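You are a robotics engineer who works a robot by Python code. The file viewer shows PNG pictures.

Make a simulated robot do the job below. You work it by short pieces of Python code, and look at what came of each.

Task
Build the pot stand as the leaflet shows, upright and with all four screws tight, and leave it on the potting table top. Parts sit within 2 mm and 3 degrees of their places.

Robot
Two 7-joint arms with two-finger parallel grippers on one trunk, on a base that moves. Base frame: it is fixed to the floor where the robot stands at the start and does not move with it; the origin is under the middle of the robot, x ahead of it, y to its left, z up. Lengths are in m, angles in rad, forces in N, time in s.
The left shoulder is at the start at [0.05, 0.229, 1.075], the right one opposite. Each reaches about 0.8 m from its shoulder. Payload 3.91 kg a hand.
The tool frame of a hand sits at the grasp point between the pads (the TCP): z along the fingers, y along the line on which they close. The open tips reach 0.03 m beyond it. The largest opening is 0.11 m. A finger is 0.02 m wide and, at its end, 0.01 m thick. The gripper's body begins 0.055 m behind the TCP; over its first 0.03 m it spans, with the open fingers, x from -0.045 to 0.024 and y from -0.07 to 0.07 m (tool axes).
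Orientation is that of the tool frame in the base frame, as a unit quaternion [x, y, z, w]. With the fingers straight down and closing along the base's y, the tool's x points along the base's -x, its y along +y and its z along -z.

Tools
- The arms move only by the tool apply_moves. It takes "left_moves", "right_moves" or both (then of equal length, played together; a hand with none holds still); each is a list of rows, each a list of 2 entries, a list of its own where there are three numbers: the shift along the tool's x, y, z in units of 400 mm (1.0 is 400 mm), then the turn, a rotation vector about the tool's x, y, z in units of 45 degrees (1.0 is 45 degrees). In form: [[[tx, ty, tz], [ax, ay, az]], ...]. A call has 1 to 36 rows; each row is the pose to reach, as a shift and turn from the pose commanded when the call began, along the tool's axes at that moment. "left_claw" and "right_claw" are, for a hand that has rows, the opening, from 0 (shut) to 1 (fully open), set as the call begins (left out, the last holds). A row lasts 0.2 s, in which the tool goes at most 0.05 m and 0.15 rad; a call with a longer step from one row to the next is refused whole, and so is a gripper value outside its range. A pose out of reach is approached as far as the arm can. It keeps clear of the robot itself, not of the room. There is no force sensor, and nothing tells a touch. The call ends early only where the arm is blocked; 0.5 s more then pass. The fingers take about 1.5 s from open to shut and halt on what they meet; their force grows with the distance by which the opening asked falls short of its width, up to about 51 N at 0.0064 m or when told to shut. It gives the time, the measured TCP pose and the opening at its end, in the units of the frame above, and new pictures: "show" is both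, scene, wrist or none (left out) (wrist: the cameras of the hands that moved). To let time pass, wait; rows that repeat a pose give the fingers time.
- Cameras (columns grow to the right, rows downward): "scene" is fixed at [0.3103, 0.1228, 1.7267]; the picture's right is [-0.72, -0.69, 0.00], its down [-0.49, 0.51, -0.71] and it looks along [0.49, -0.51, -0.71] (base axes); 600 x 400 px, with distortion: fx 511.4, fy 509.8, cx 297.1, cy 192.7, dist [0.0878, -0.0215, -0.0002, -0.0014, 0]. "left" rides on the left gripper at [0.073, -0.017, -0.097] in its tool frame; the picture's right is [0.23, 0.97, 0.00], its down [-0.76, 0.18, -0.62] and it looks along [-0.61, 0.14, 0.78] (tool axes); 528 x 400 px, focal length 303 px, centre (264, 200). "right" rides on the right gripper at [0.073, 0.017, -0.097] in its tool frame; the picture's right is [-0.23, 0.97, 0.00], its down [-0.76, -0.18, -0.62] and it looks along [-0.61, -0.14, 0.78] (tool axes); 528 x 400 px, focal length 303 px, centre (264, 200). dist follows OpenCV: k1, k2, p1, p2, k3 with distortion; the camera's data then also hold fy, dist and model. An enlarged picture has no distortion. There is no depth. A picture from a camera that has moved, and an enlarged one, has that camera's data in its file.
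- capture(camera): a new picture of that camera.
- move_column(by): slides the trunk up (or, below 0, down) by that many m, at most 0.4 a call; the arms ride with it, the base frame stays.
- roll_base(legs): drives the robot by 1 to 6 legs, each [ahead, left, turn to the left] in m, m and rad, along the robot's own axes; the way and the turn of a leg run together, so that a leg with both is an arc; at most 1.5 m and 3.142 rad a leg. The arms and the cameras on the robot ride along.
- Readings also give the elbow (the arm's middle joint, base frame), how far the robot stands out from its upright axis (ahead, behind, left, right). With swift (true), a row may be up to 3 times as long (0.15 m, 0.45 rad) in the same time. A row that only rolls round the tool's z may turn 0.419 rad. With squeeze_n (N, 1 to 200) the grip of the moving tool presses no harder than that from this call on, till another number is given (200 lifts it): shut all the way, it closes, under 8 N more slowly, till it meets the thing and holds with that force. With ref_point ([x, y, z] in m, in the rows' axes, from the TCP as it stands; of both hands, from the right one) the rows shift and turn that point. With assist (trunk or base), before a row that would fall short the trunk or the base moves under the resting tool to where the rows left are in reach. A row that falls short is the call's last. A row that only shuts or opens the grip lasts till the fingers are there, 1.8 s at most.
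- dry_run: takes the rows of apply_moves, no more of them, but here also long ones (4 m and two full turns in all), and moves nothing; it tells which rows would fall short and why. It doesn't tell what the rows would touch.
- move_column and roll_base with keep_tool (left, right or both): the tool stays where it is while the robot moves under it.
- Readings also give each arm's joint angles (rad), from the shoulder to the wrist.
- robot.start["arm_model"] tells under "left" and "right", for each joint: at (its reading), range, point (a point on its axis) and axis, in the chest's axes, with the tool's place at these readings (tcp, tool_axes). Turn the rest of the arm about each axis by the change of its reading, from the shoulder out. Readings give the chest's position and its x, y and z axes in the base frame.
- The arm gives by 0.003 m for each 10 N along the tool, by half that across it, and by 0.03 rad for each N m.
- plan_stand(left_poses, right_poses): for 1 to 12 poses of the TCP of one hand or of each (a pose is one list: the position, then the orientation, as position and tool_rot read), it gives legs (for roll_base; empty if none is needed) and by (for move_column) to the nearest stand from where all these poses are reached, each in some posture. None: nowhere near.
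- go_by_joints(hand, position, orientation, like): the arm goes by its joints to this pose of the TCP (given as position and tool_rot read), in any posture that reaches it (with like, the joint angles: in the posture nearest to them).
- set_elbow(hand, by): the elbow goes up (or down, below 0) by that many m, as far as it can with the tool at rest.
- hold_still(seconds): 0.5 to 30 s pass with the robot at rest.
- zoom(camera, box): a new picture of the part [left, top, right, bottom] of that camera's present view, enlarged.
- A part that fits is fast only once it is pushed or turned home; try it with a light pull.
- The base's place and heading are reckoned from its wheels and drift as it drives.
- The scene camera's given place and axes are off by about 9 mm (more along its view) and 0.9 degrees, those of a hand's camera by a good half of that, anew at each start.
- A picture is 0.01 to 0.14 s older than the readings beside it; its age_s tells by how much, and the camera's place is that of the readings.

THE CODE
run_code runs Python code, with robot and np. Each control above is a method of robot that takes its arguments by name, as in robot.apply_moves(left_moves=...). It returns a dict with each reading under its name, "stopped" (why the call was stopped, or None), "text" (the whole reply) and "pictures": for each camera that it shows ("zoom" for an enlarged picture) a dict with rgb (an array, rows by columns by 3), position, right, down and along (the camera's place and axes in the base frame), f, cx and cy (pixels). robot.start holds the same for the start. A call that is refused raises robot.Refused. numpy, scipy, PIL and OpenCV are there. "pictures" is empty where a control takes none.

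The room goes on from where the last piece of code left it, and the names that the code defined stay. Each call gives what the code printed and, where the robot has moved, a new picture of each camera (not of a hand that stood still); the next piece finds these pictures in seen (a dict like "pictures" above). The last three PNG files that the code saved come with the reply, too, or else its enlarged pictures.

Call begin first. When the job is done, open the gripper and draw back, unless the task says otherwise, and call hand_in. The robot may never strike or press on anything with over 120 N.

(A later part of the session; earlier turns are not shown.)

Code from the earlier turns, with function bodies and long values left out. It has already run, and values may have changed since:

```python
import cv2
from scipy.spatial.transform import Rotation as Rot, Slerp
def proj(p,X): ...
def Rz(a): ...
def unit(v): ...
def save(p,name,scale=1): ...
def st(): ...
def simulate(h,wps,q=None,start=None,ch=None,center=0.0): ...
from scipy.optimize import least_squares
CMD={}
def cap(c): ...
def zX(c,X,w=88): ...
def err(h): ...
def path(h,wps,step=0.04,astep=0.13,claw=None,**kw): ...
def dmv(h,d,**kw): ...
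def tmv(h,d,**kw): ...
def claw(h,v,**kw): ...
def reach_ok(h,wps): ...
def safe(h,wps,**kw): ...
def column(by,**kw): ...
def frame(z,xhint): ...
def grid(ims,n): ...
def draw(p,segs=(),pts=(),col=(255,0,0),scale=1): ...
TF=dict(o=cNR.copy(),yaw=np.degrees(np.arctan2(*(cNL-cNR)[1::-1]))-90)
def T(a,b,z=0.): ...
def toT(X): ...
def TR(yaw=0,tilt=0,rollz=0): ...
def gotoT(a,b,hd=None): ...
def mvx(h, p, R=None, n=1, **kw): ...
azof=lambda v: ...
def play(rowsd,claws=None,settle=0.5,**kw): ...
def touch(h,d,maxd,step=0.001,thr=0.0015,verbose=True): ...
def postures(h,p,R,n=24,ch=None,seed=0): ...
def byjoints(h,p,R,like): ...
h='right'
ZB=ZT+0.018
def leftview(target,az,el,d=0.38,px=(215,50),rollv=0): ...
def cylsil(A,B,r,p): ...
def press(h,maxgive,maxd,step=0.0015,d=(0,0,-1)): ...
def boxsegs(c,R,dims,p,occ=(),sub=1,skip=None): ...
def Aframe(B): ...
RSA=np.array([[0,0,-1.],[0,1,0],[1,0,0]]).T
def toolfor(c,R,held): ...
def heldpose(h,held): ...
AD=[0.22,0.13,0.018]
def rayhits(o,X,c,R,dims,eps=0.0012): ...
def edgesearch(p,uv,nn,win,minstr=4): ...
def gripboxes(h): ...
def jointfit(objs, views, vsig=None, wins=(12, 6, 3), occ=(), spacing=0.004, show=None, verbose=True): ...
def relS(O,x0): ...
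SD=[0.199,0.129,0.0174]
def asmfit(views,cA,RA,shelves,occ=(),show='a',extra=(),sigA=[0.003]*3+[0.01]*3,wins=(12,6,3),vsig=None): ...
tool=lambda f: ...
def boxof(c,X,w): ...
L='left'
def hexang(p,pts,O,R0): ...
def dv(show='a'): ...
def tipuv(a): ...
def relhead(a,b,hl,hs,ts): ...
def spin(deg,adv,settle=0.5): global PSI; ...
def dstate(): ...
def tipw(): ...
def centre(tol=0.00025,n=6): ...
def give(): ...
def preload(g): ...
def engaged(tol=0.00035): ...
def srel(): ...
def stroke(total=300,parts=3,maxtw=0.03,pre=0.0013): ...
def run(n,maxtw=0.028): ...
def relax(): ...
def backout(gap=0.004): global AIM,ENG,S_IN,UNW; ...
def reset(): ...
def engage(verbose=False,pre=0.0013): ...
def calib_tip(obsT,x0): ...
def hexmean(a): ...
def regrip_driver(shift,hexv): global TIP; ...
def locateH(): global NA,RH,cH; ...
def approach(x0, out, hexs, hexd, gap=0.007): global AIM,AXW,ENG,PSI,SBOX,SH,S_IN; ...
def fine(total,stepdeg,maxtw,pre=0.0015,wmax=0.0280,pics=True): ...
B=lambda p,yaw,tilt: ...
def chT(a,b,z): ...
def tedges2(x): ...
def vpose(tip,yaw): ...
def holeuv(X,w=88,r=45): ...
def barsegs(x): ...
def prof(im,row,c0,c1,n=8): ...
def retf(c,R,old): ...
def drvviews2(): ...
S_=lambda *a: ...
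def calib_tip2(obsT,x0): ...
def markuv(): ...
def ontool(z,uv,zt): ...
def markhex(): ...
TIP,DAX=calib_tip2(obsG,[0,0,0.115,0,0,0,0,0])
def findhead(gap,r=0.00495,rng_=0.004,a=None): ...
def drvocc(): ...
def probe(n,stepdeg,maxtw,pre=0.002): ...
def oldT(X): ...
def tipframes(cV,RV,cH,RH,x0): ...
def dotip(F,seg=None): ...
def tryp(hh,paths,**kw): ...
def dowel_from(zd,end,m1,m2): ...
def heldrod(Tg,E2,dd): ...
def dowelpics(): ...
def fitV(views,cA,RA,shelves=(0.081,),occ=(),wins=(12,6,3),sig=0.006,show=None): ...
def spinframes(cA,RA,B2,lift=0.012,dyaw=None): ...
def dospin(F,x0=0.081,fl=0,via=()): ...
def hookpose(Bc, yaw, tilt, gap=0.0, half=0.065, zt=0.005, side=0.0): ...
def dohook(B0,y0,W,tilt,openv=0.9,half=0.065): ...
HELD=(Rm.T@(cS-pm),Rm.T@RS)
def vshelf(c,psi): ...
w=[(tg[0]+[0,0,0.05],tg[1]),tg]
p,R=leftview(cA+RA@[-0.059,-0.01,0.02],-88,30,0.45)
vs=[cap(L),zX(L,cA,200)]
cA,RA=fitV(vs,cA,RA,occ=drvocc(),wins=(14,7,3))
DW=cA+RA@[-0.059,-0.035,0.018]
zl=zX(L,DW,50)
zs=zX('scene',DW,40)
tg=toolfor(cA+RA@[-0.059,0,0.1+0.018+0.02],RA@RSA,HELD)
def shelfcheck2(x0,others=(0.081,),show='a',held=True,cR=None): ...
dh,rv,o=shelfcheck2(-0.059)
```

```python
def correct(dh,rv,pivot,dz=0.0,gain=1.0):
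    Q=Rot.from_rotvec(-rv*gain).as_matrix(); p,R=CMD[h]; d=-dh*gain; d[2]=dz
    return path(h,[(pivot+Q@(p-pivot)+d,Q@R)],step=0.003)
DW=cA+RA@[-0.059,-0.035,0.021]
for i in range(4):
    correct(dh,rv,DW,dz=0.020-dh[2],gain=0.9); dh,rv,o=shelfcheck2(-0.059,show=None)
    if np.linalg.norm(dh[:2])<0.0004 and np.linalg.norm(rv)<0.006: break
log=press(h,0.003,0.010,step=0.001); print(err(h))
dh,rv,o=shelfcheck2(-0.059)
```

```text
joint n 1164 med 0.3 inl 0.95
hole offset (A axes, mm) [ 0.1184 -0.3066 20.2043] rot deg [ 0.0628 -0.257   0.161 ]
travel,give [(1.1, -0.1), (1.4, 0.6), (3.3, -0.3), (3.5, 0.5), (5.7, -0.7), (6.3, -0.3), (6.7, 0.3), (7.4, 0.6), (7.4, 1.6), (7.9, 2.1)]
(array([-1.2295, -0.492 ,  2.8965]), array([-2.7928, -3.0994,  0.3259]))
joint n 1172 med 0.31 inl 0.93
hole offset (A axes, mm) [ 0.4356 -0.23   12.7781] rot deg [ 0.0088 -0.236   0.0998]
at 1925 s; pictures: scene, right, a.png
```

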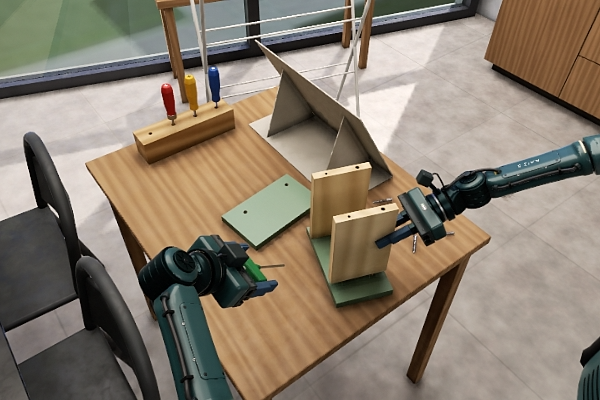

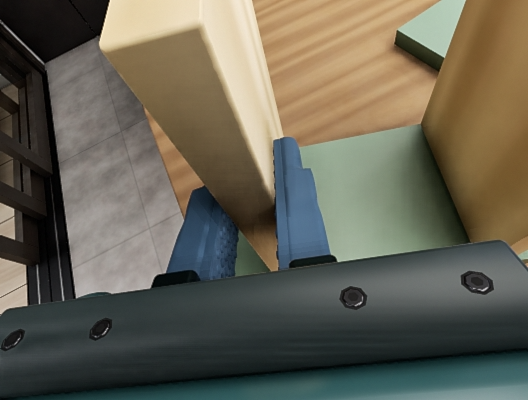

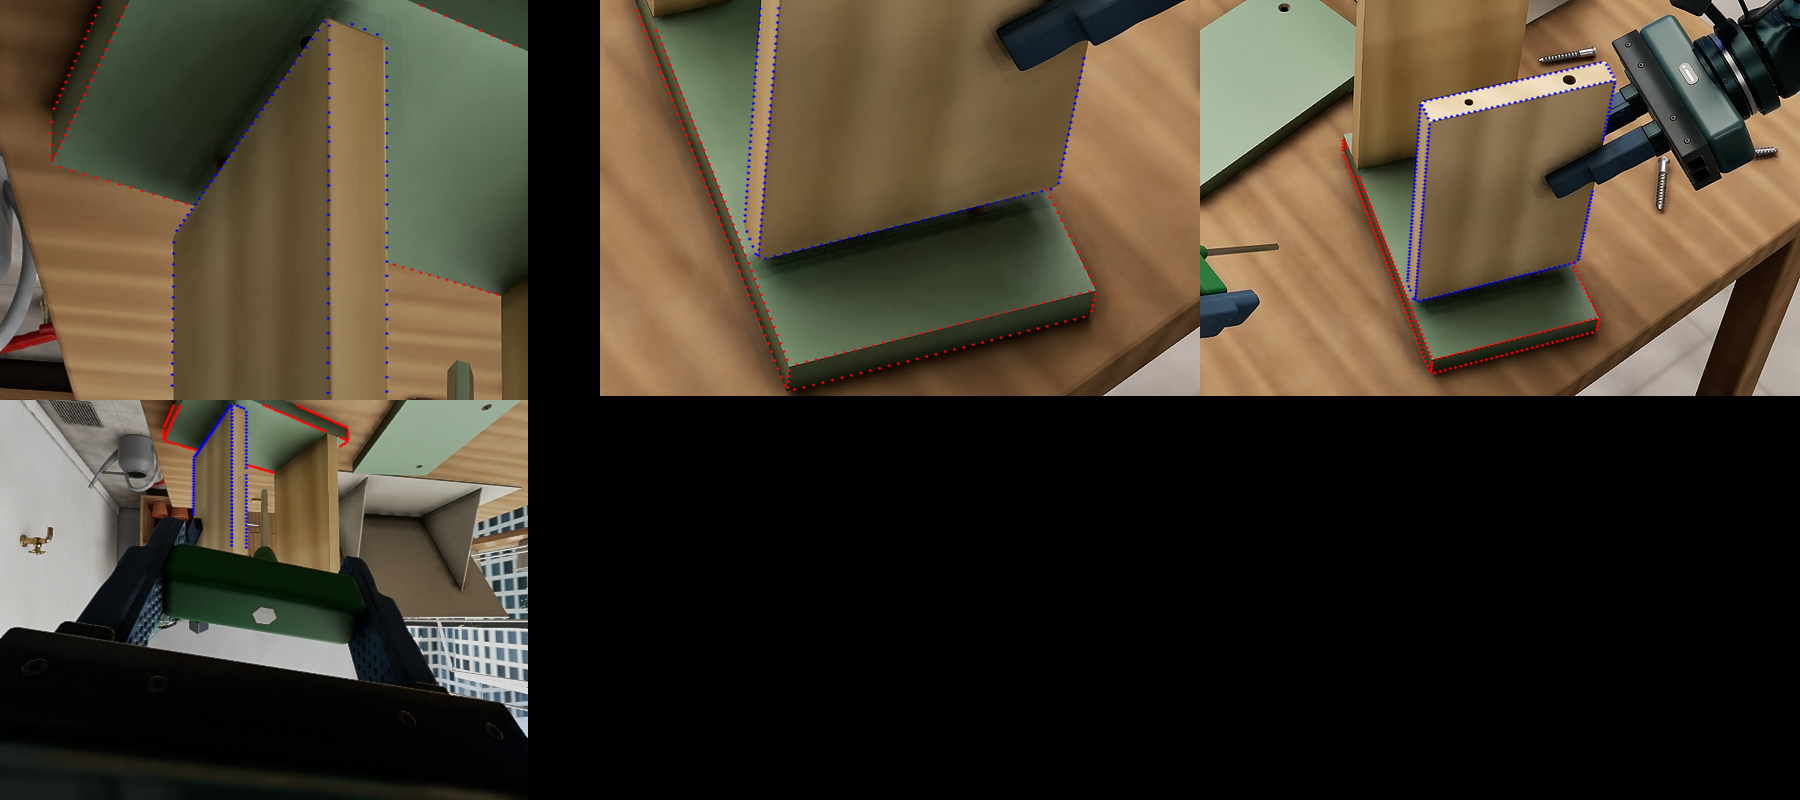

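```python
log=press(h,0.006,0.012,step=0.0015); print(err(h))
dh,rv,o=shelfcheck2(-0.059,show=None); c,R=heldpose(h,HELD); print('slip',(o[0]-c)*1000,np.degrees(Rot.from_matrix(o[1]@R.T).as_rotvec()))
```

```text
travel,give [(0.4, 1.1), (0.7, 2.3), (1.1, 3.4), (2.6, 3.4), (3.0, 4.5), (4.2, 4.8), (5.1, 5.4), (5.7, 6.3)]
(array([-2.4562, -0.408 ,  9.2161]), array([-0.7222, -8.7699,  1.785 ]))
joint n 1161 med 0.31 inl 0.94
hole offset (A axes, mm) [ 0.4509 -0.176   7.3399] rot deg [ 0.2756 -0.4505  0.1634]
slip [-0.1806  0.6557 -0.6899] [-0.3228 -0.7828 -0.2713]
at 1933 s; pictures: scene, right, 4831_zoom.png, 4833_zoom.png, 4835_zoom.png
```

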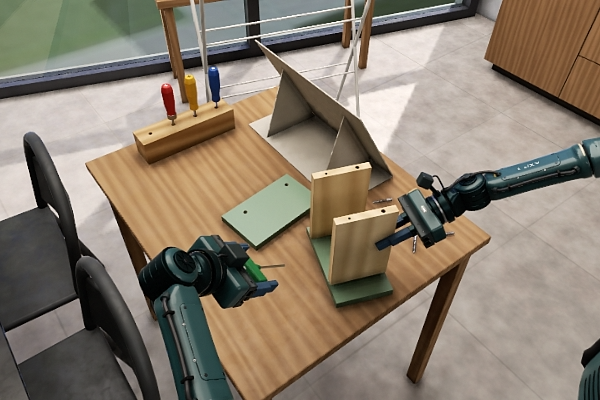

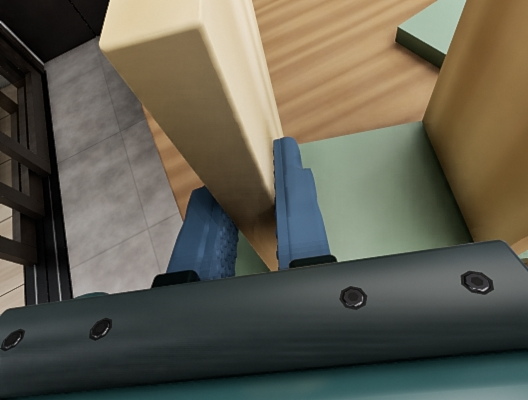

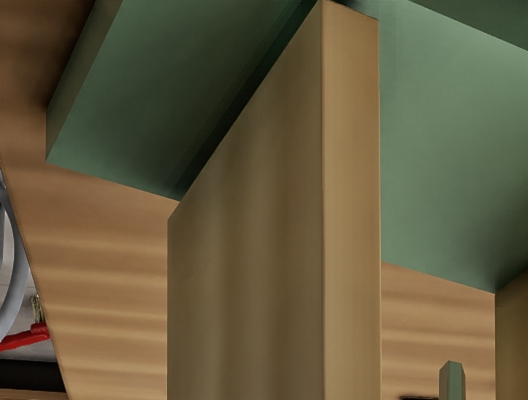

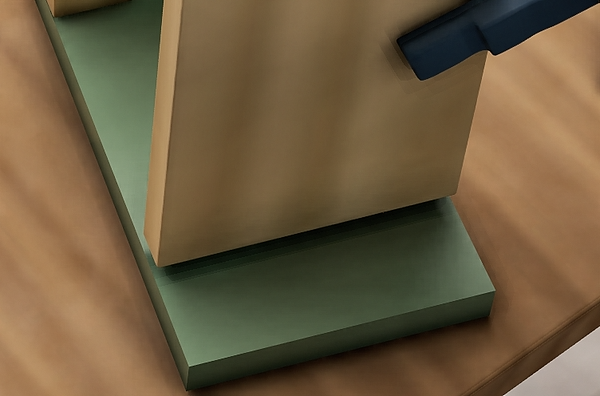

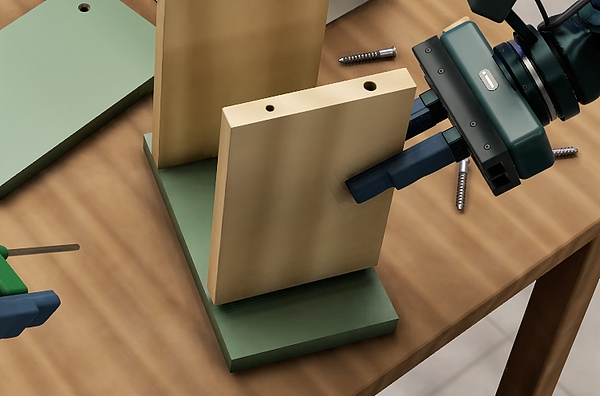

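```python
log=press(h,0.0045,0.012,step=0.0015); print(err(h))
dh,rv,o=shelfcheck2(-0.059,show=None); c,R=heldpose(h,HELD); print('slip',(o[0]-c)*1000,np.degrees(Rot.from_matrix(o[1]@R.T).as_rotvec()))
if abs(rv).max()<0.015:
    log=press(h,0.0045,0.012,step=0.0015); print(err(h))
    dh,rv,o=shelfcheck2(-0.059); c,R=heldpose(h,HELD); print('slip',(o[0]-c)*1000,np.degrees(Rot.from_matrix(o[1]@R.T).as_rotvec()))
```

```text
travel,give [(0.7, 0.8), (0.8, 2.2), (1.5, 3.0), (1.8, 4.2), (2.5, 5.0)]
(array([-1.7857, -0.9901, 14.2526]), array([ -0.5212, -11.1735,   2.083 ]))
joint n 1158 med 0.3 inl 0.94
hole offset (A axes, mm) [ 0.5553 -0.2041  4.3257] rot deg [ 0.3017 -0.555   0.0883]
slip [-0.9454  1.1771 -1.2963] [-0.3599 -0.7494 -0.3643]
travel,give [(0.4, 1.1), (1.9, 1.1), (2.0, 2.5), (2.1, 3.9), (3.3, 4.2), (3.9, 5.1)]
(array([-2.9913, -0.8381, 19.3062]), array([  9.4306, -16.665 ,   1.4082]))
joint n 1152 med 0.32 inl 0.93
hole offset (A axes, mm) [ 0.4781 -0.0533  0.474 ] rot deg [ 0.2659 -0.5375  0.1635]
slip [ 0.1462  1.0838 -1.8386] [-0.9534 -0.4018 -0.2582]
at 1943 s; pictures: scene, right, a.png
```

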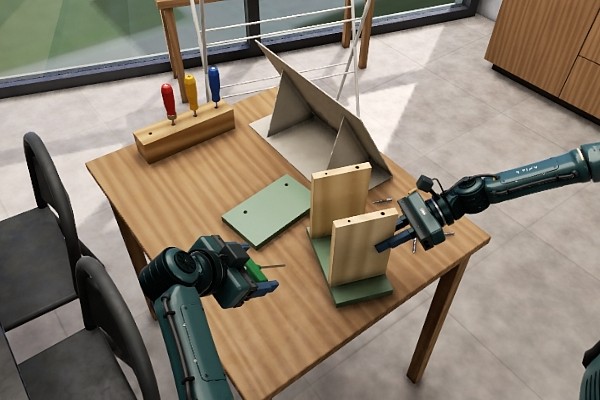

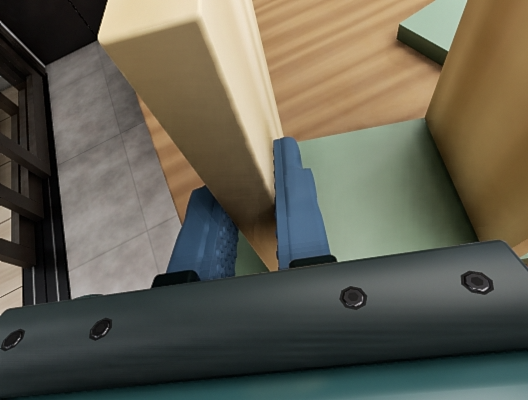

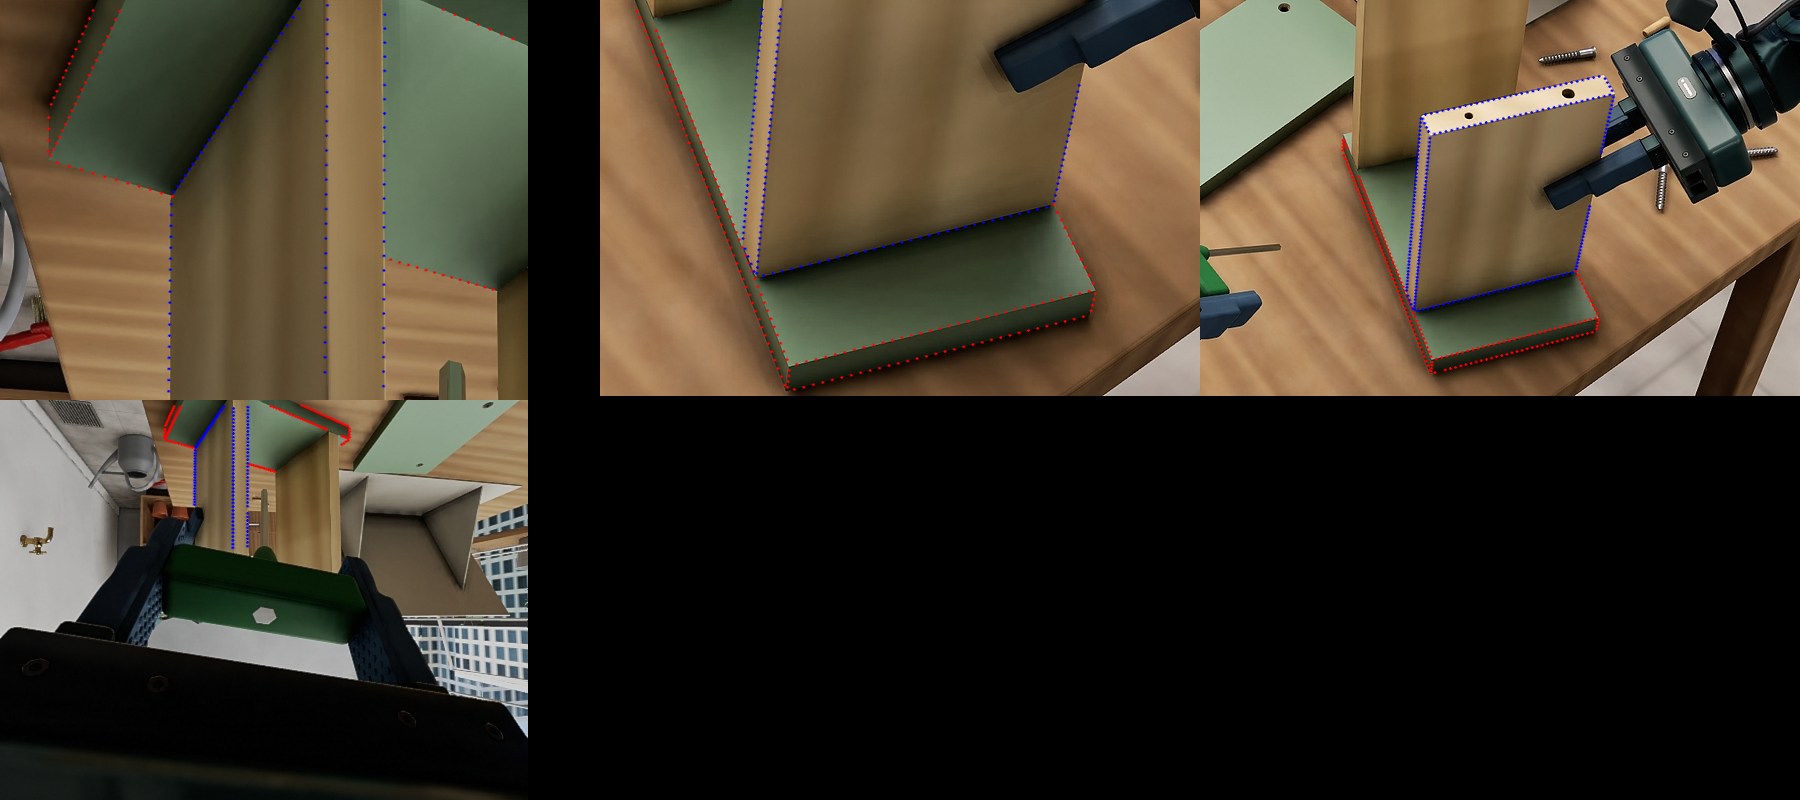

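```python
log=press(h,0.0028,0.003,step=0.001); print(err(h)); dh,rv,o=shelfcheck2(-0.059,show=None)
e=err(h)[0]/1000; dmv(h,[0,0,e[2]*0.9],step=0.004); print(err(h))
e=err(h)[0]/1000; dmv(h,e*0.9); print(err(h))
claw(h,0.22); claw(h,0.4); dh,rv,o=shelfcheck2(-0.059,show=None,cR=o)
tmv(h,[0,0,-0.07],step=0.015)
X=cA+RA@[-0.059,0,0.0]
vs=[zX(L,X,130),zX('scene',X,110),zX('scene',cA+[0,0,0.1],200),cap(L),cap(h)]
c2,R2,O,V=asmfit(vs,cA,RA,[0.081,-0.059],occ=gripboxes(h)+drvocc(),wins=(8,4,2.5))
save(grid([zX('scene',cA+RA@[-0.068,0.06,0],40),zX('scene',cA+RA@[-0.068,-0.06,0],40),zX(L,cA+RA@[-0.068,-0.06,0],60)],3),'b')
```

```text
travel,give [(0.7, 0.3), (0.8, 1.2), (1.4, 1.6)]
(array([-2.0564, -0.5778, 20.8627]), array([ 12.9139, -19.446 ,   4.273 ]))
joint n 1150 med 0.31 inl 0.94
hole offset (A axes, mm) [ 0.55   -0.066  -0.7355] rot deg [ 0.2299 -0.5198  0.1187]
(array([-2.6601, -0.4239,  2.432 ]), array([ 11.3235, -15.7375,   2.2023]))
(array([-1.2113, -0.7339,  0.3735]), array([  8.9761, -16.5215,   2.2731]))
joint n 1179 med 0.29 inl 0.94
hole offset (A axes, mm) [ 0.4407 -0.0629 -0.5462] rot deg [ 0.1771 -0.7768  0.1889]
joint n 1883 med 0.23 inl 0.92
hole offset (A axes, mm) [-0.2393  0.1162  0.6775] rot deg [ 0.161  -0.0774  0.3529]
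hole offset (A axes, mm) [ 0.2155 -0.3544 -0.2034] rot deg [ 0.0278 -0.179   0.29  ]
at 1954 s; pictures: scene, right, a.png, b.png
```

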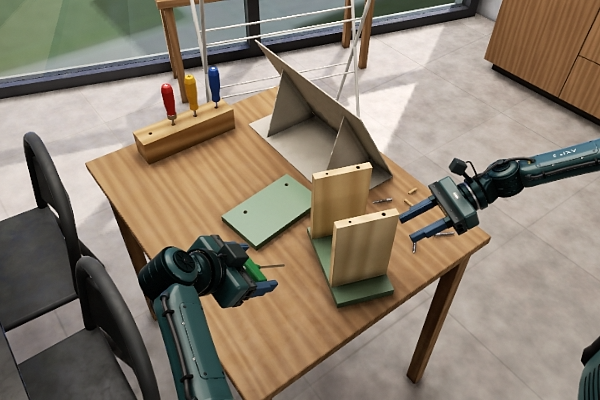

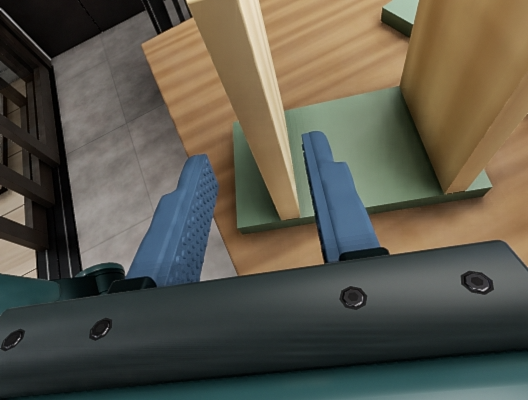

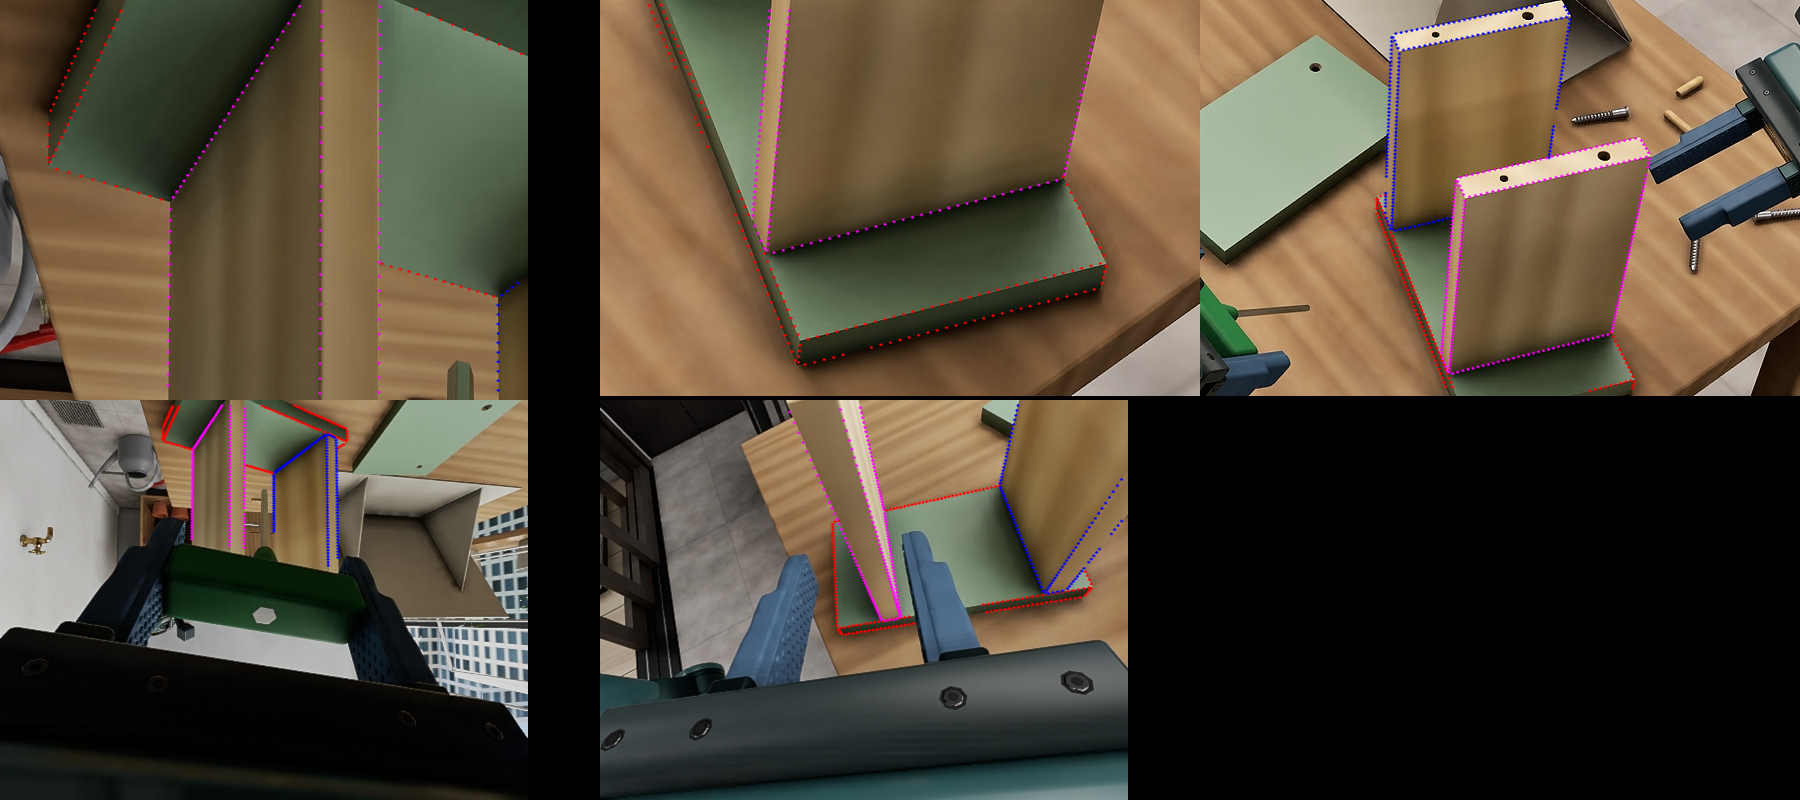

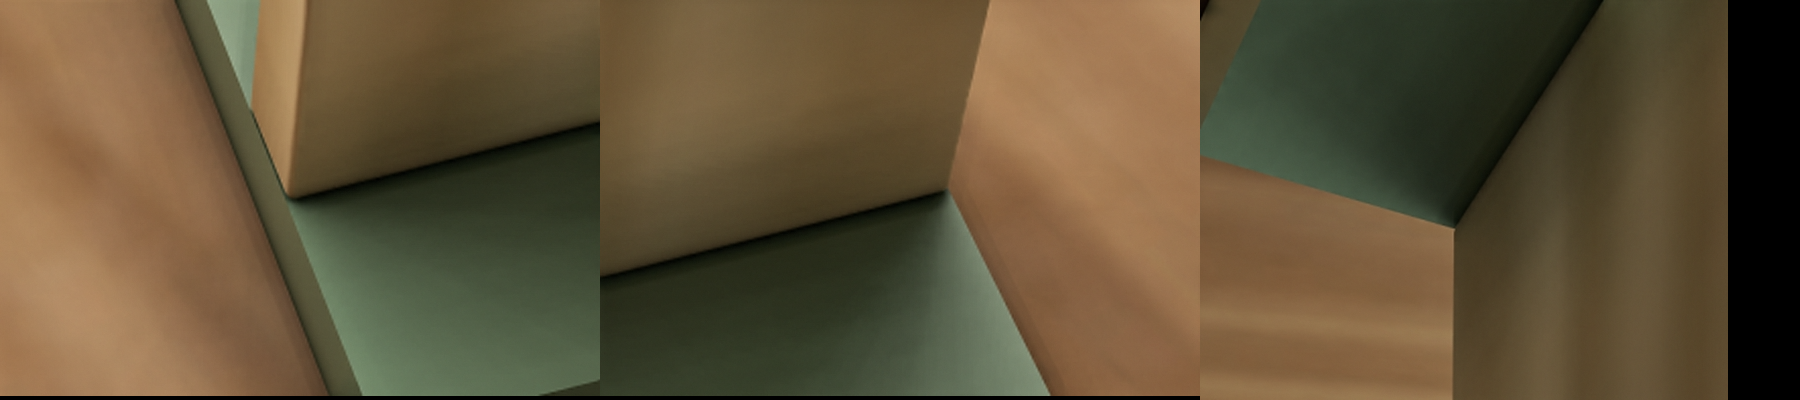

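```python
cA,RA=c2,R2; cA[2]=ZB; RA=Rz(azof(RA[:,0])); print(toT(cA),azof(RA[:,0])-TF['yaw'])
safe(L,[(CMD[L][0]+Rz(TF['yaw'])@[-0.02,0.08,0.08],None),B([0.38,0.36,1.17],-30,35)])
tryp(h,[[(CMD[h][0]+[0,0,0.12],None),(T(0.06,0.20,0.31),TR(50,40,s*130)),(T(0.10,0.20,0.33),TR(20,15,s*60)),(T(0.12,0.2,0.33),TR(0,0,0))] for s in(1,-1)])
column(0.07); gotoT(-0.38,0.50)
safe(h,[(T(0.15,0.26,0.34),TR(-20,0))],claw=0.8); va=cap(h); save(va,'a',1.5); st()
```

```text
[0.1458 0.3279 0.018 ] -20.05988549899676
path 0
left [0.6231 0.1081 1.2406] [ 0.304  0.904 -0.094  0.285] 0.075 [ 1.522  1.627 -0.967  2.11   1.857 -1.426  0.031] [0.3183, 0.3255, 1.2552]
right [ 0.6948 -0.5158  1.1222] [ 0.244  0.97  -0.003  0.001] 0.0887 [ 2.107  0.651 -2.203  1.449 -1.115  1.365 -2.161] [0.423, -0.6366, 1.3643]
base [0.2032, -0.205, -0.132] chest [0.2016, -0.2009, 1.2444] out [0.576, 0.295, 0.601, 0.478] t 1969.0
at 1969 s; pictures: scene, right, left, a.png
```

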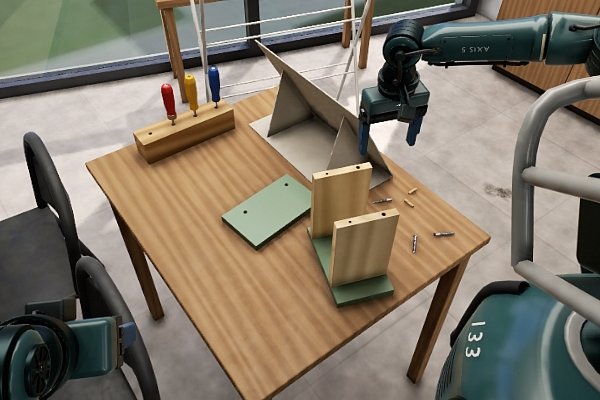

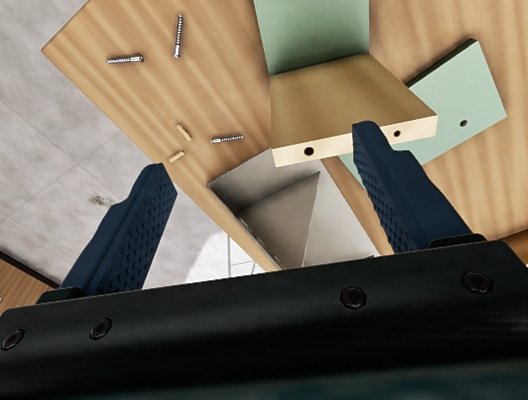

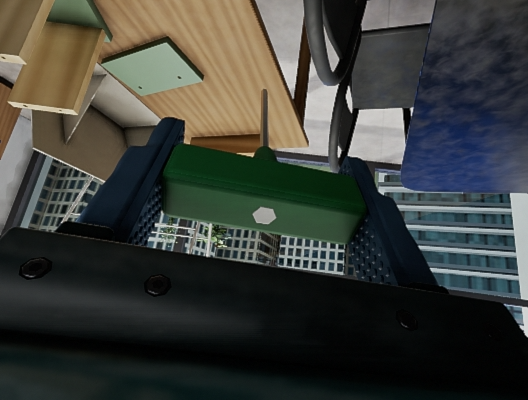

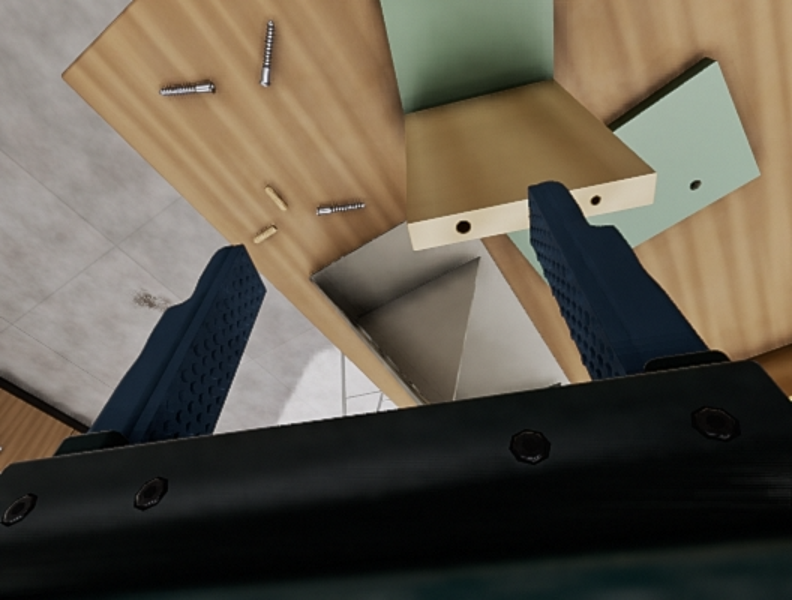

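```python
def fitU(views,cA,RA,occ=(),wins=(12,6,3),sig=0.006,show=None,withB=False):
    # rigid planar fit of side A plus both shelves (and B), standing on A
    parts=[(np.array([0,0,-0.009]),np.eye(3),AD),(np.array([0.081,0,0.1]),RSA,SD),(np.array([-0.059,0,0.1]),RSA,SD)]+([(np.array([0,0,0.209]),np.eye(3),AD)] if withB else [])
    c=np.array(cA,float); R=RA.copy()
    for win in wins:
        E=[]; O=[(c+R@p,R@Q,d) for p,Q,d in parts]
        for p in views:
            H,W=p['rgb'].shape[:2]
            for i,(ci,Ri,di) in enumerate(O):
                Xs=[];Ds=[]
                for A,B_ in boxsegs(ci,Ri,di,p):
                    Ln=np.linalg.norm(B_-A); n=max(3,int(Ln/0.004)); t=np.linspace(0.003/Ln,1-0.003/Ln,n); Xs.append(A+(B_-A)*t[:,None]); Ds.append(np.tile(unit(B_-A),(n,1)))
                X=np.vstack(Xs);D=np.vstack(Ds); m=(X-p['position'])@p['along']>0.03; X,D=X[m],D[m]
                if not len(X): continue
                uv=proj(p,X); m=(uv[:,0]>win+2)&(uv[:,0]<W-win-3)&(uv[:,1]>win+2)&(uv[:,1]<H-win-3)
                for j,o2 in enumerate(O):
                    if j!=i: m&=~rayhits(p['position'],X,*o2)
                for b in occ: m&=~rayhits(p['position'],X,*b)
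                X,D,uv=X[m],D[m],uv[m]
                if not len(X): continue
                tg=proj(p,X+D*0.001)-uv; tg/=np.linalg.norm(tg,axis=1)[:,None]; nn=np.c_[-tg[:,1],tg[:,0]]
                q,ok=edgesearch(p,uv,nn,win)
                if ok.any(): E.append((p,(X[ok]-c)@R,q[ok],nn[ok]))
        def f(x):
            cc=c+[x[0],x[1],x[3]]; RR=Rz(np.degrees(x[2]))@R
            r=np.concatenate([((proj(p,cc+Xl@RR.T)-q)*nn).sum(1) for p,Xl,q,nn in E]); s=max(0.7,win/4)
            return np.r_[np.sign(r)*s*np.sqrt(np.log1p((r/s)**2))/1.5,x[:2]/sig,x[2]/0.05,x[3]/0.0005]
        s=least_squares(f,np.zeros(4),x_scale=[.001,.001,.01,.001]); c=c+[s.x[0],s.x[1],0]; R=Rz(np.degrees(s.x[2]))@R
    r=np.abs(s.fun[:-4])*1.5; print('fitU n',len(r),'med',round(float(np.median(r)),2),'inl',round(float(np.mean(r<0.8)),2),'moved',np.round((c-cA)*1000,1),round(float(np.degrees(Rot.from_matrix(R@RA.T).as_rotvec()[2])),2),'dz',round(s.x[3]*1000,1),'at',toT(c))
    if show:
        ims=[]
        for p in views:
            im=np.ascontiguousarray(p['rgb']).copy()
            for pp,Xl,q,nn in E:
                if pp is p:
                    for u in proj(p,c+[0,0,s.x[3]]+Xl@R.T): cv2.circle(im,tuple(np.round(u*16).astype(int).tolist()),12,(255,0,0),-1,cv2.LINE_AA,4)
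            ims.append(im)
        save(grid(ims,min(3,len(ims))),show)
    return c,R
cA,RA=fitU([va],cA,RA,occ=gripboxes(h))
F=spinframes(cA,RA,[0.13,0.44,80],lift=0.021)
rows=dospin(F)
play({h:rows[:3]}); print(err(h)); a=zX('scene',cA+[0,0,0.05],160); save(a,'a')
```

```text
fitU n 202 med 0.16 inl 0.97 moved [-0.2 -0.6  0. ] 0.49 dz -0.3 at [0.1457 0.3273 0.018 ]
width 0.0178 (array([-0.6511, -0.1253, -0.3379]), array([-0.6076, -1.6663,  2.4504]))
(array([ 1.5615, -0.6905, -0.6455]), array([ 2.357 , -0.7219,  4.5768]))
at 1981 s; pictures: scene, right, a.png
```

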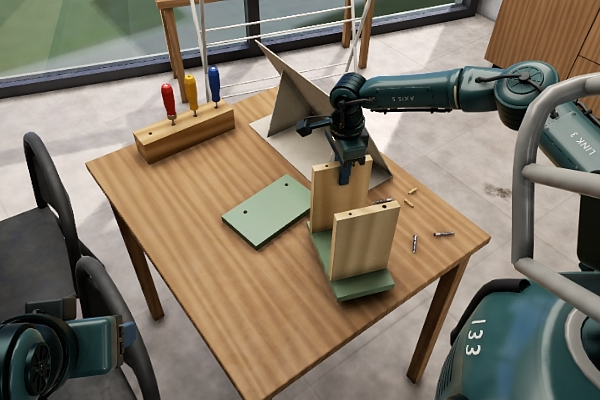

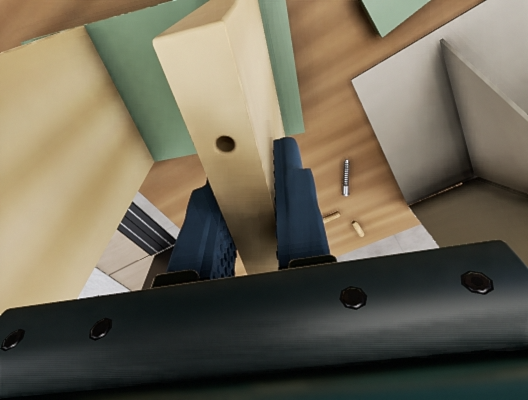

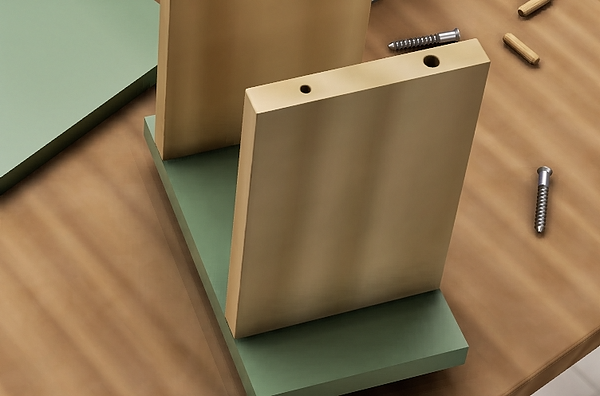

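```python
play({h:rows[3:-3]}); print(err(h)); play({h:rows[-3:]}); print(err(h))
e,ok=touch(h,[0,0,-1],0.004,thr=0.0008)
claw(h,0.22); claw(h,0.45); dmv(h,[0,0,0.09],step=0.02)
cA,RA=F[-1]; cA,RA=fitU([cap(h)],cA,RA,occ=gripboxes(h))
def Hframe(shT,x0,psi):
    R=frame(Rz(TF['yaw']+psi-90)@[1,0,0],Rz(TF['yaw']+psi)@[1,0,0]); X=T(shT[0],shT[1],0.1); return X-R@[x0,0.035,-0.018],R
cHt,RHt=Hframe((0.03,0.46),-0.059,45)
F=tipframes(cA,RA,cHt,RHt,0.081); print(F[-1][0]-cHt)
pg,Rg=tool(F[0]); print(toT(pg),np.round(Rz(-TF['yaw'])@Rg,2)); st()
for s in(1,-1):
    w=[(T(0.03,0.50,0.31),TR(-10,20,s*50)),(T(0.0,0.52,0.24),TR(-10,55,s*115)),(pg-Rg[:,2]*0.09+[0,0,0.05],Rg),(pg-Rg[:,2]*0.09,Rg)]+[tool(f) for f in F[::4]]+[tool(F[-1])]
    print(s,reach_ok(h,w),simulate(h,w))
```

```text
(array([ 1.583 ,  0.7064, -0.7763]), array([2.6513, 0.7358, 3.0202]))
(array([1.2707, 1.2808, 0.0147]), array([ 1.7901, -0.6548,  2.6605]))
touch [0.9] at [ 0.7268 -0.2574  0.9783]
fitU n 441 med 0.34 inl 0.89 moved [-0.7  0.6  0. ] -0.03 dz -0.6 at [0.1292 0.4405 0.018 ]
[0. 0. 0.]
[0.099  0.5281 0.093 ] [[ 0.   -0.17  0.98]
 [ 0.   -0.98 -0.17]
 [ 1.    0.    0.  ]]
left [0.6227 0.1074 1.2415] [ 0.304  0.904 -0.094  0.286] 0.075 [ 1.684  1.63  -1.14   2.119  1.847 -1.422  0.031] [0.3182, 0.3293, 1.2565]
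right [ 0.7251 -0.2581  1.0688] [ 0.158  0.987 -0.001 -0.001] 0.0498 [ 1.768  0.066 -1.873  1.141 -1.267  1.401 -1.934] [0.5271, -0.4765, 1.3027]
base [0.2032, -0.205, -0.132] chest [0.2011, -0.2028, 1.2489] out [0.575, 0.295, 0.6, 0.3] t 1993.9
1 (False, 'right hand would fall short: row 3, 4, 5, 6 (row 3: joint 2, 3, 6 at its end (1 is at the shoulder); short by 0.019 m and 0.262 rad; another posture of the arm reaches the last pose; with assist the robot looks for a place from which the rows are in reach)') (array([ 1.3497, -0.0786, -1.8538,  0.6119, -1.4821,  1.2385,  1.5085]), np.float64(0.028287846071613634), np.float64(0.0))
-1 (False, 'right hand would fall short: row 3, 4, 5, 6, 7, 8, 9, 10, 11, 12, 13, 14, 15, 16, 17 (row 3: joint 2, 7 at its end (1 is at the shoulder); short by 0.052 m and 0.716 rad; another posture of the arm reaches the last pose; with assist the robot looks for a place from which the rows are in reach)') (array([ 1.3482, -0.0562, -1.8319,  0.6513, -1.5025,  1.2341, -3.002 ]), np.float64(0.526694761408078), np.float64(0.0))
at 1994 s; pictures: scene, right
```

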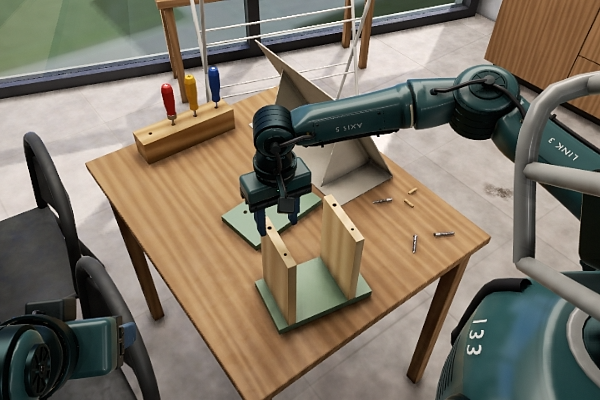

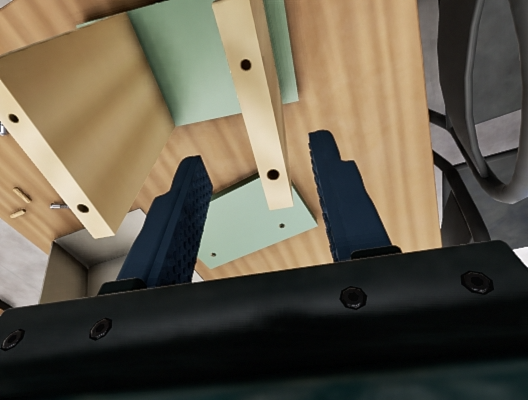

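```python
safe(h,[(T(0.10,0.36,0.31),TR(-10,0))]); gotoT(-0.45,0.68); column(-0.06,keep_tool='right')
safe(h,[(T(0.08,0.50,0.31),TR(-10,0))])
cA,RA=fitU([cap(h)],cA,RA,occ=gripboxes(h))
F=tipframes(cA,RA,cHt,RHt,0.081); pg,Rg=tool(F[0]); st()
for s in(1,-1):
    w=[(T(0.0,0.50,0.31),TR(-10,25,s*50)),(T(-0.01,0.52,0.24),TR(-10,55,s*115)),(pg-Rg[:,2]*0.09+[0,0,0.05],Rg),(pg-Rg[:,2]*0.09,Rg)]+[tool(f) for f in F[::4]]+[tool(F[-1])]
    print(s,reach_ok(h,w),simulate(h,w))
for o in postures(h,pg-Rg[:,2]*0.09+[0,0,0.05],Rg): print(o)
```

```text
fitU n 569 med 0.39 inl 0.8 moved [0.4 0.4 0. ] 0.03 dz -0.5 at [0.1295 0.4409 0.018 ]
left [0.5816 0.2978 1.1798] [ 0.303  0.904 -0.094  0.286] 0.075 [ 1.66   1.632 -1.117  2.119  1.847 -1.419  0.03 ] [0.2761, 0.5152, 1.1972]
right [ 0.6589 -0.2684  1.09  ] [0.157 0.988 0.    0.001] 0.0498 [ 1.953  0.595 -1.871  1.426 -1.25   1.541 -2.175] [0.4076, -0.4346, 1.2805]
base [0.1583, -0.0144, -0.124] chest [0.1599, -0.0141, 1.1901] out [0.576, 0.295, 0.6, 0.458] t 2002.0
1 (False, 'right hand would fall short: row 3, 4, 5, 6, 7 (row 3: joint 3, 5 at its end (1 is at the shoulder); short by 0.074 m and 1.065 rad; another posture of the arm reaches the last pose; with assist the robot looks for a place from which the rows are in reach)') (array([ 1.5269,  0.1265, -2.2473,  0.4572, -0.9576,  1.248 ,  1.0462]), np.float64(0.08030695700456118), np.float64(0.0))
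-1 (False, 'right hand would fall short: row 3, 4, 5, 6, 7, 8, 9, 10, 11, 12, 13, 14, 15, 16, 17 (row 3: joint 3, 7 at its end (1 is at the shoulder); short by 0.049 m and 0.681 rad; another posture of the arm reaches the last pose; with assist the robot looks for a place from which the rows are in reach)') (array([ 1.8078,  0.0578, -2.5656,  0.6187, -2.8623, -1.249 , -2.3236]), np.float64(0.43832228928926337), np.float64(0.0))
(0.53, array([ 0.096 ,  0.4399, -0.868 ,  1.9817, -1.1577, -1.1381, -1.7036]), array([ 0.2062, -0.3699,  0.9058]))
(0.53, array([ 0.0168,  0.3717, -0.7679,  1.9815,  1.94  ,  1.0427,  1.3942]), array([ 0.1876, -0.3489,  0.8966]))
(0.46, array([ 0.5911,  0.6297, -1.4521,  1.9816, -0.9102, -1.5513, -1.454 ]), array([ 0.307 , -0.4313,  0.9738]))
at 2002 s; pictures: scene, right, left
```

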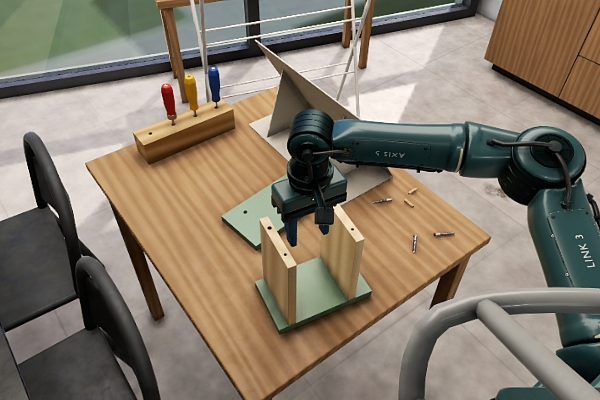

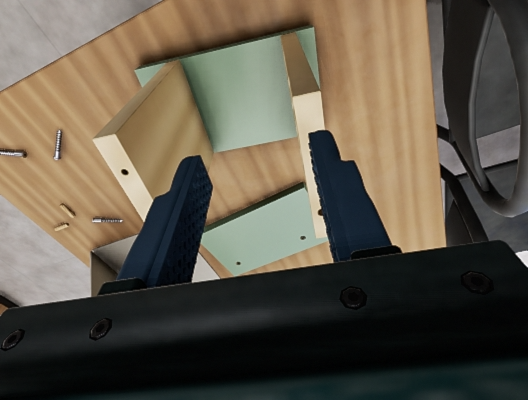

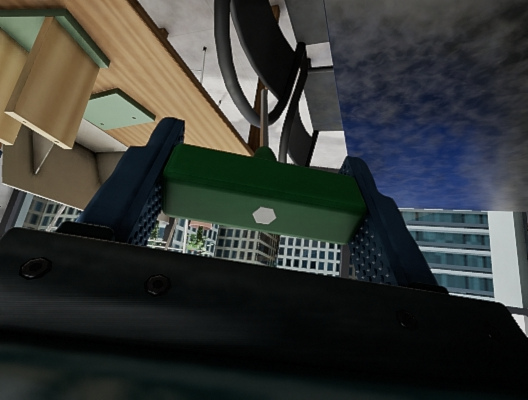

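```python
safe(h,[(T(0.0,0.42,0.38),TR(-10,15))])
pj,Rj=T(0.0,0.42,0.38),TR(0,65,180)
ps=postures(h,pj,Rj); 
for o in ps: print(o)
r=byjoints(h,pj,Rj,[0.9,0.8,-1.6,2.0,-0.9,-1.3,-1.4]); st()
w=[(T(-0.01,0.50,0.26),TR(-10,80,180)),(pg-Rg[:,2]*0.09+[0,0,0.05],Rg),(pg-Rg[:,2]*0.09,Rg)]+[tool(f) for f in F[::4]]+[tool(F[-1])]
print(reach_ok(h,w),simulate(h,w))
```

```text
(0.02, array([ 0.563 ,  0.6264, -0.0701,  2.4934, -2.6744,  1.7769,  0.5416]), array([ 0.3087, -0.4462,  0.9867]))
(0.02, array([ 0.5968,  0.833 , -0.1721,  2.4935,  0.559 , -1.6719, -2.4117]), array([ 0.2865, -0.4902,  1.0256]))
(0.02, array([ 0.6228, -0.1384,  0.224 ,  2.4935, -0.0261, -1.9609,  2.8764]), array([ 0.3797, -0.2345,  0.9505]))
(0.02, array([-0.6983,  1.8349,  0.8798,  2.4934,  0.7042, -1.1378, -1.7108]), array([ 0.215 , -0.5498,  1.2542]))
(0.02, array([ 1.5124,  1.354 , -1.2704,  2.4934,  0.703 , -1.2833, -1.8933]), array([ 0.2286, -0.555 ,  1.19  ]))
(0.02, array([-0.169 ,  2.2323,  0.2194,  2.4935,  0.5971, -0.8517, -1.2714]), array([ 0.2023, -0.4945,  1.3768]))
(0.02, array([ 2.0913,  1.3533, -1.884 ,  2.4932, -2.4352,  1.2008,  1.3503]), array([ 0.2203, -0.5539,  1.2263]))
(0.02, array([-0.3495,  1.9785,  0.4791,  2.4934, -2.461 ,  1.0175,  1.5945]), array([ 0.2072, -0.5344,  1.3064]))
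[]
left [0.5806 0.2968 1.1809] [ 0.303  0.904 -0.094  0.286] 0.075 [ 1.686  1.62  -1.122  2.108  1.852 -1.44   0.035] [0.2778, 0.5168, 1.1932]
right [ 0.5703 -0.3357  1.1606] [ 0.841 -0.059  0.536  0.038] 0.0498 [ 1.475  1.347 -1.204  2.485  0.726 -1.295 -1.916] [0.2288, -0.5554, 1.185]
base [0.1583, -0.0144, -0.124] chest [0.1596, -0.0142, 1.1846] out [0.479, 0.295, 0.6, 0.589] t 2009.0
(False, 'right hand would fall short: row 1, 2 (row 1: joint 4 at its end (1 is at the shoulder); short by 0.129 m and 0.279 rad; another posture of the arm reaches the last pose; with assist the robot looks for a place from which the rows are in reach)') (array([ 1.3352,  0.1733, -1.302 ,  0.4701,  1.2645, -1.4649, -2.0567]), np.float64(0.019718437091140687), np.float64(0.0))
at 2009 s; pictures: scene, right
```

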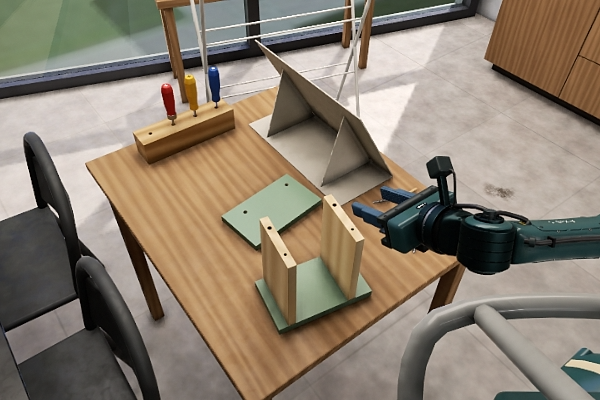

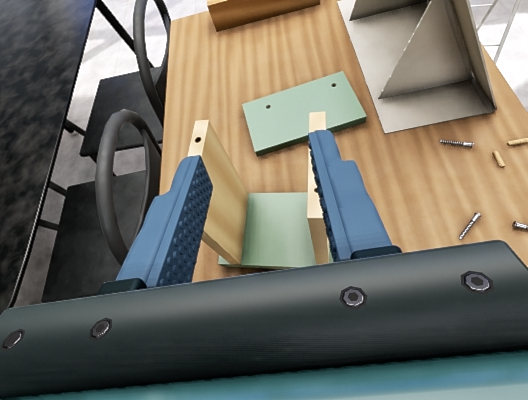

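```python
pre=pg-Rg[:,2]*0.09
paths=[[(T(0.0,0.45,0.30),TR(0,tl,180)),(T(0.0,0.52,0.2),TR(-5,tl+12,180)),(pre+[0,0,0.04],TR(-10,82,180)),(pre,Rg)] for tl in(55,45)]
for w in paths:
    print(reach_ok(h,w+[tool(f) for f in F[::4]]+[tool(F[-1])]),simulate(h,w),simulate(h,w+[tool(f) for f in F[::4]]))
```

```text
(True, 'every row is in reach') (array([ 0.8287,  0.573 , -1.8248,  1.8397, -0.7849, -1.705 , -1.1887]), np.float64(1.662966464414261e-08), np.float64(0.029230029780902722)) (array([ 1.3222,  0.2348, -1.3163,  0.6397,  1.2223, -1.4718, -1.9482]), np.float64(1.9871779445916223e-07), np.float64(0.029230029780902722))
(True, 'every row is in reach') (array([ 0.87  ,  0.563 , -1.8759,  1.8397, -0.7536, -1.731 , -1.1615]), np.float64(1.7154943200024622e-08), np.float64(0.05476237331716849)) (array([ 1.3387,  0.2385, -1.371 ,  0.6397,  1.2725, -1.4556, -1.9427]), np.float64(2.014584024785049e-07), np.float64(0.05476237331716849))
at 2009 s; pictures: scene
```

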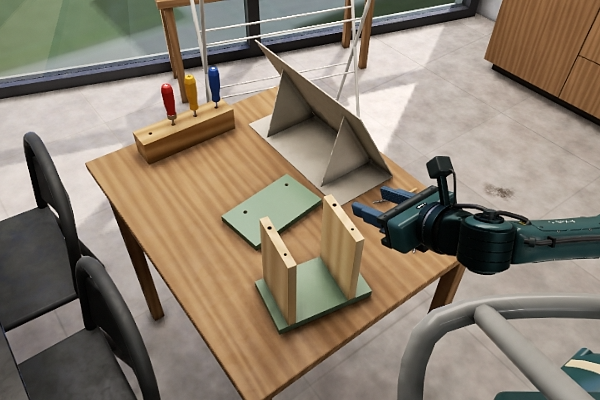

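```python
safe(h,paths[0],claw=0.4)
rows=dotip(F)
play({h:rows[:6]}); print(err(h)); play({h:rows[6:20]}); print(err(h))
```

```text
width 0.0179 (array([-1.8194, -0.9485, -2.2709]), array([3.7095, 3.9093, 1.778 ]))
(array([-0.8548, -0.2262, -1.5907]), array([ 1.6659, -4.0464, -4.069 ]))
(array([-1.2691, -0.3646,  0.3901]), array([11.1   ,  7.7536,  4.0132]))
at 2026 s; pictures: scene, right
```

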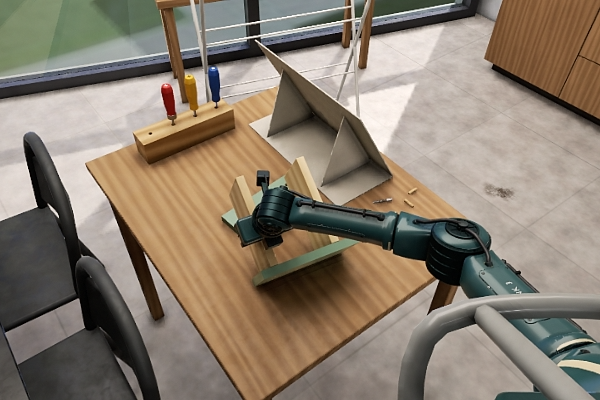

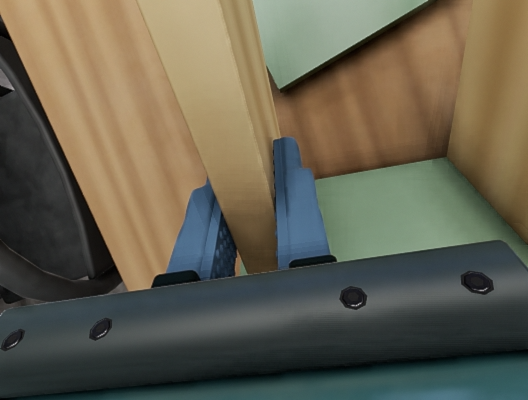

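```python
play({h:rows[20:-6]}); print(err(h)); play({h:rows[-6:-3]}); print(err(h))
save(zX('scene',T(0.2,0.42,0.05),220),'a',1.5)
```

```text
(array([-0.1777, -0.8041,  0.4861]), array([14.4224,  1.5553,  4.2104]))
(array([-1.2717, -0.5091, -0.2216]), array([23.0761,  7.4623,  1.3876]))
at 2033 s; pictures: scene, right, a.png
```

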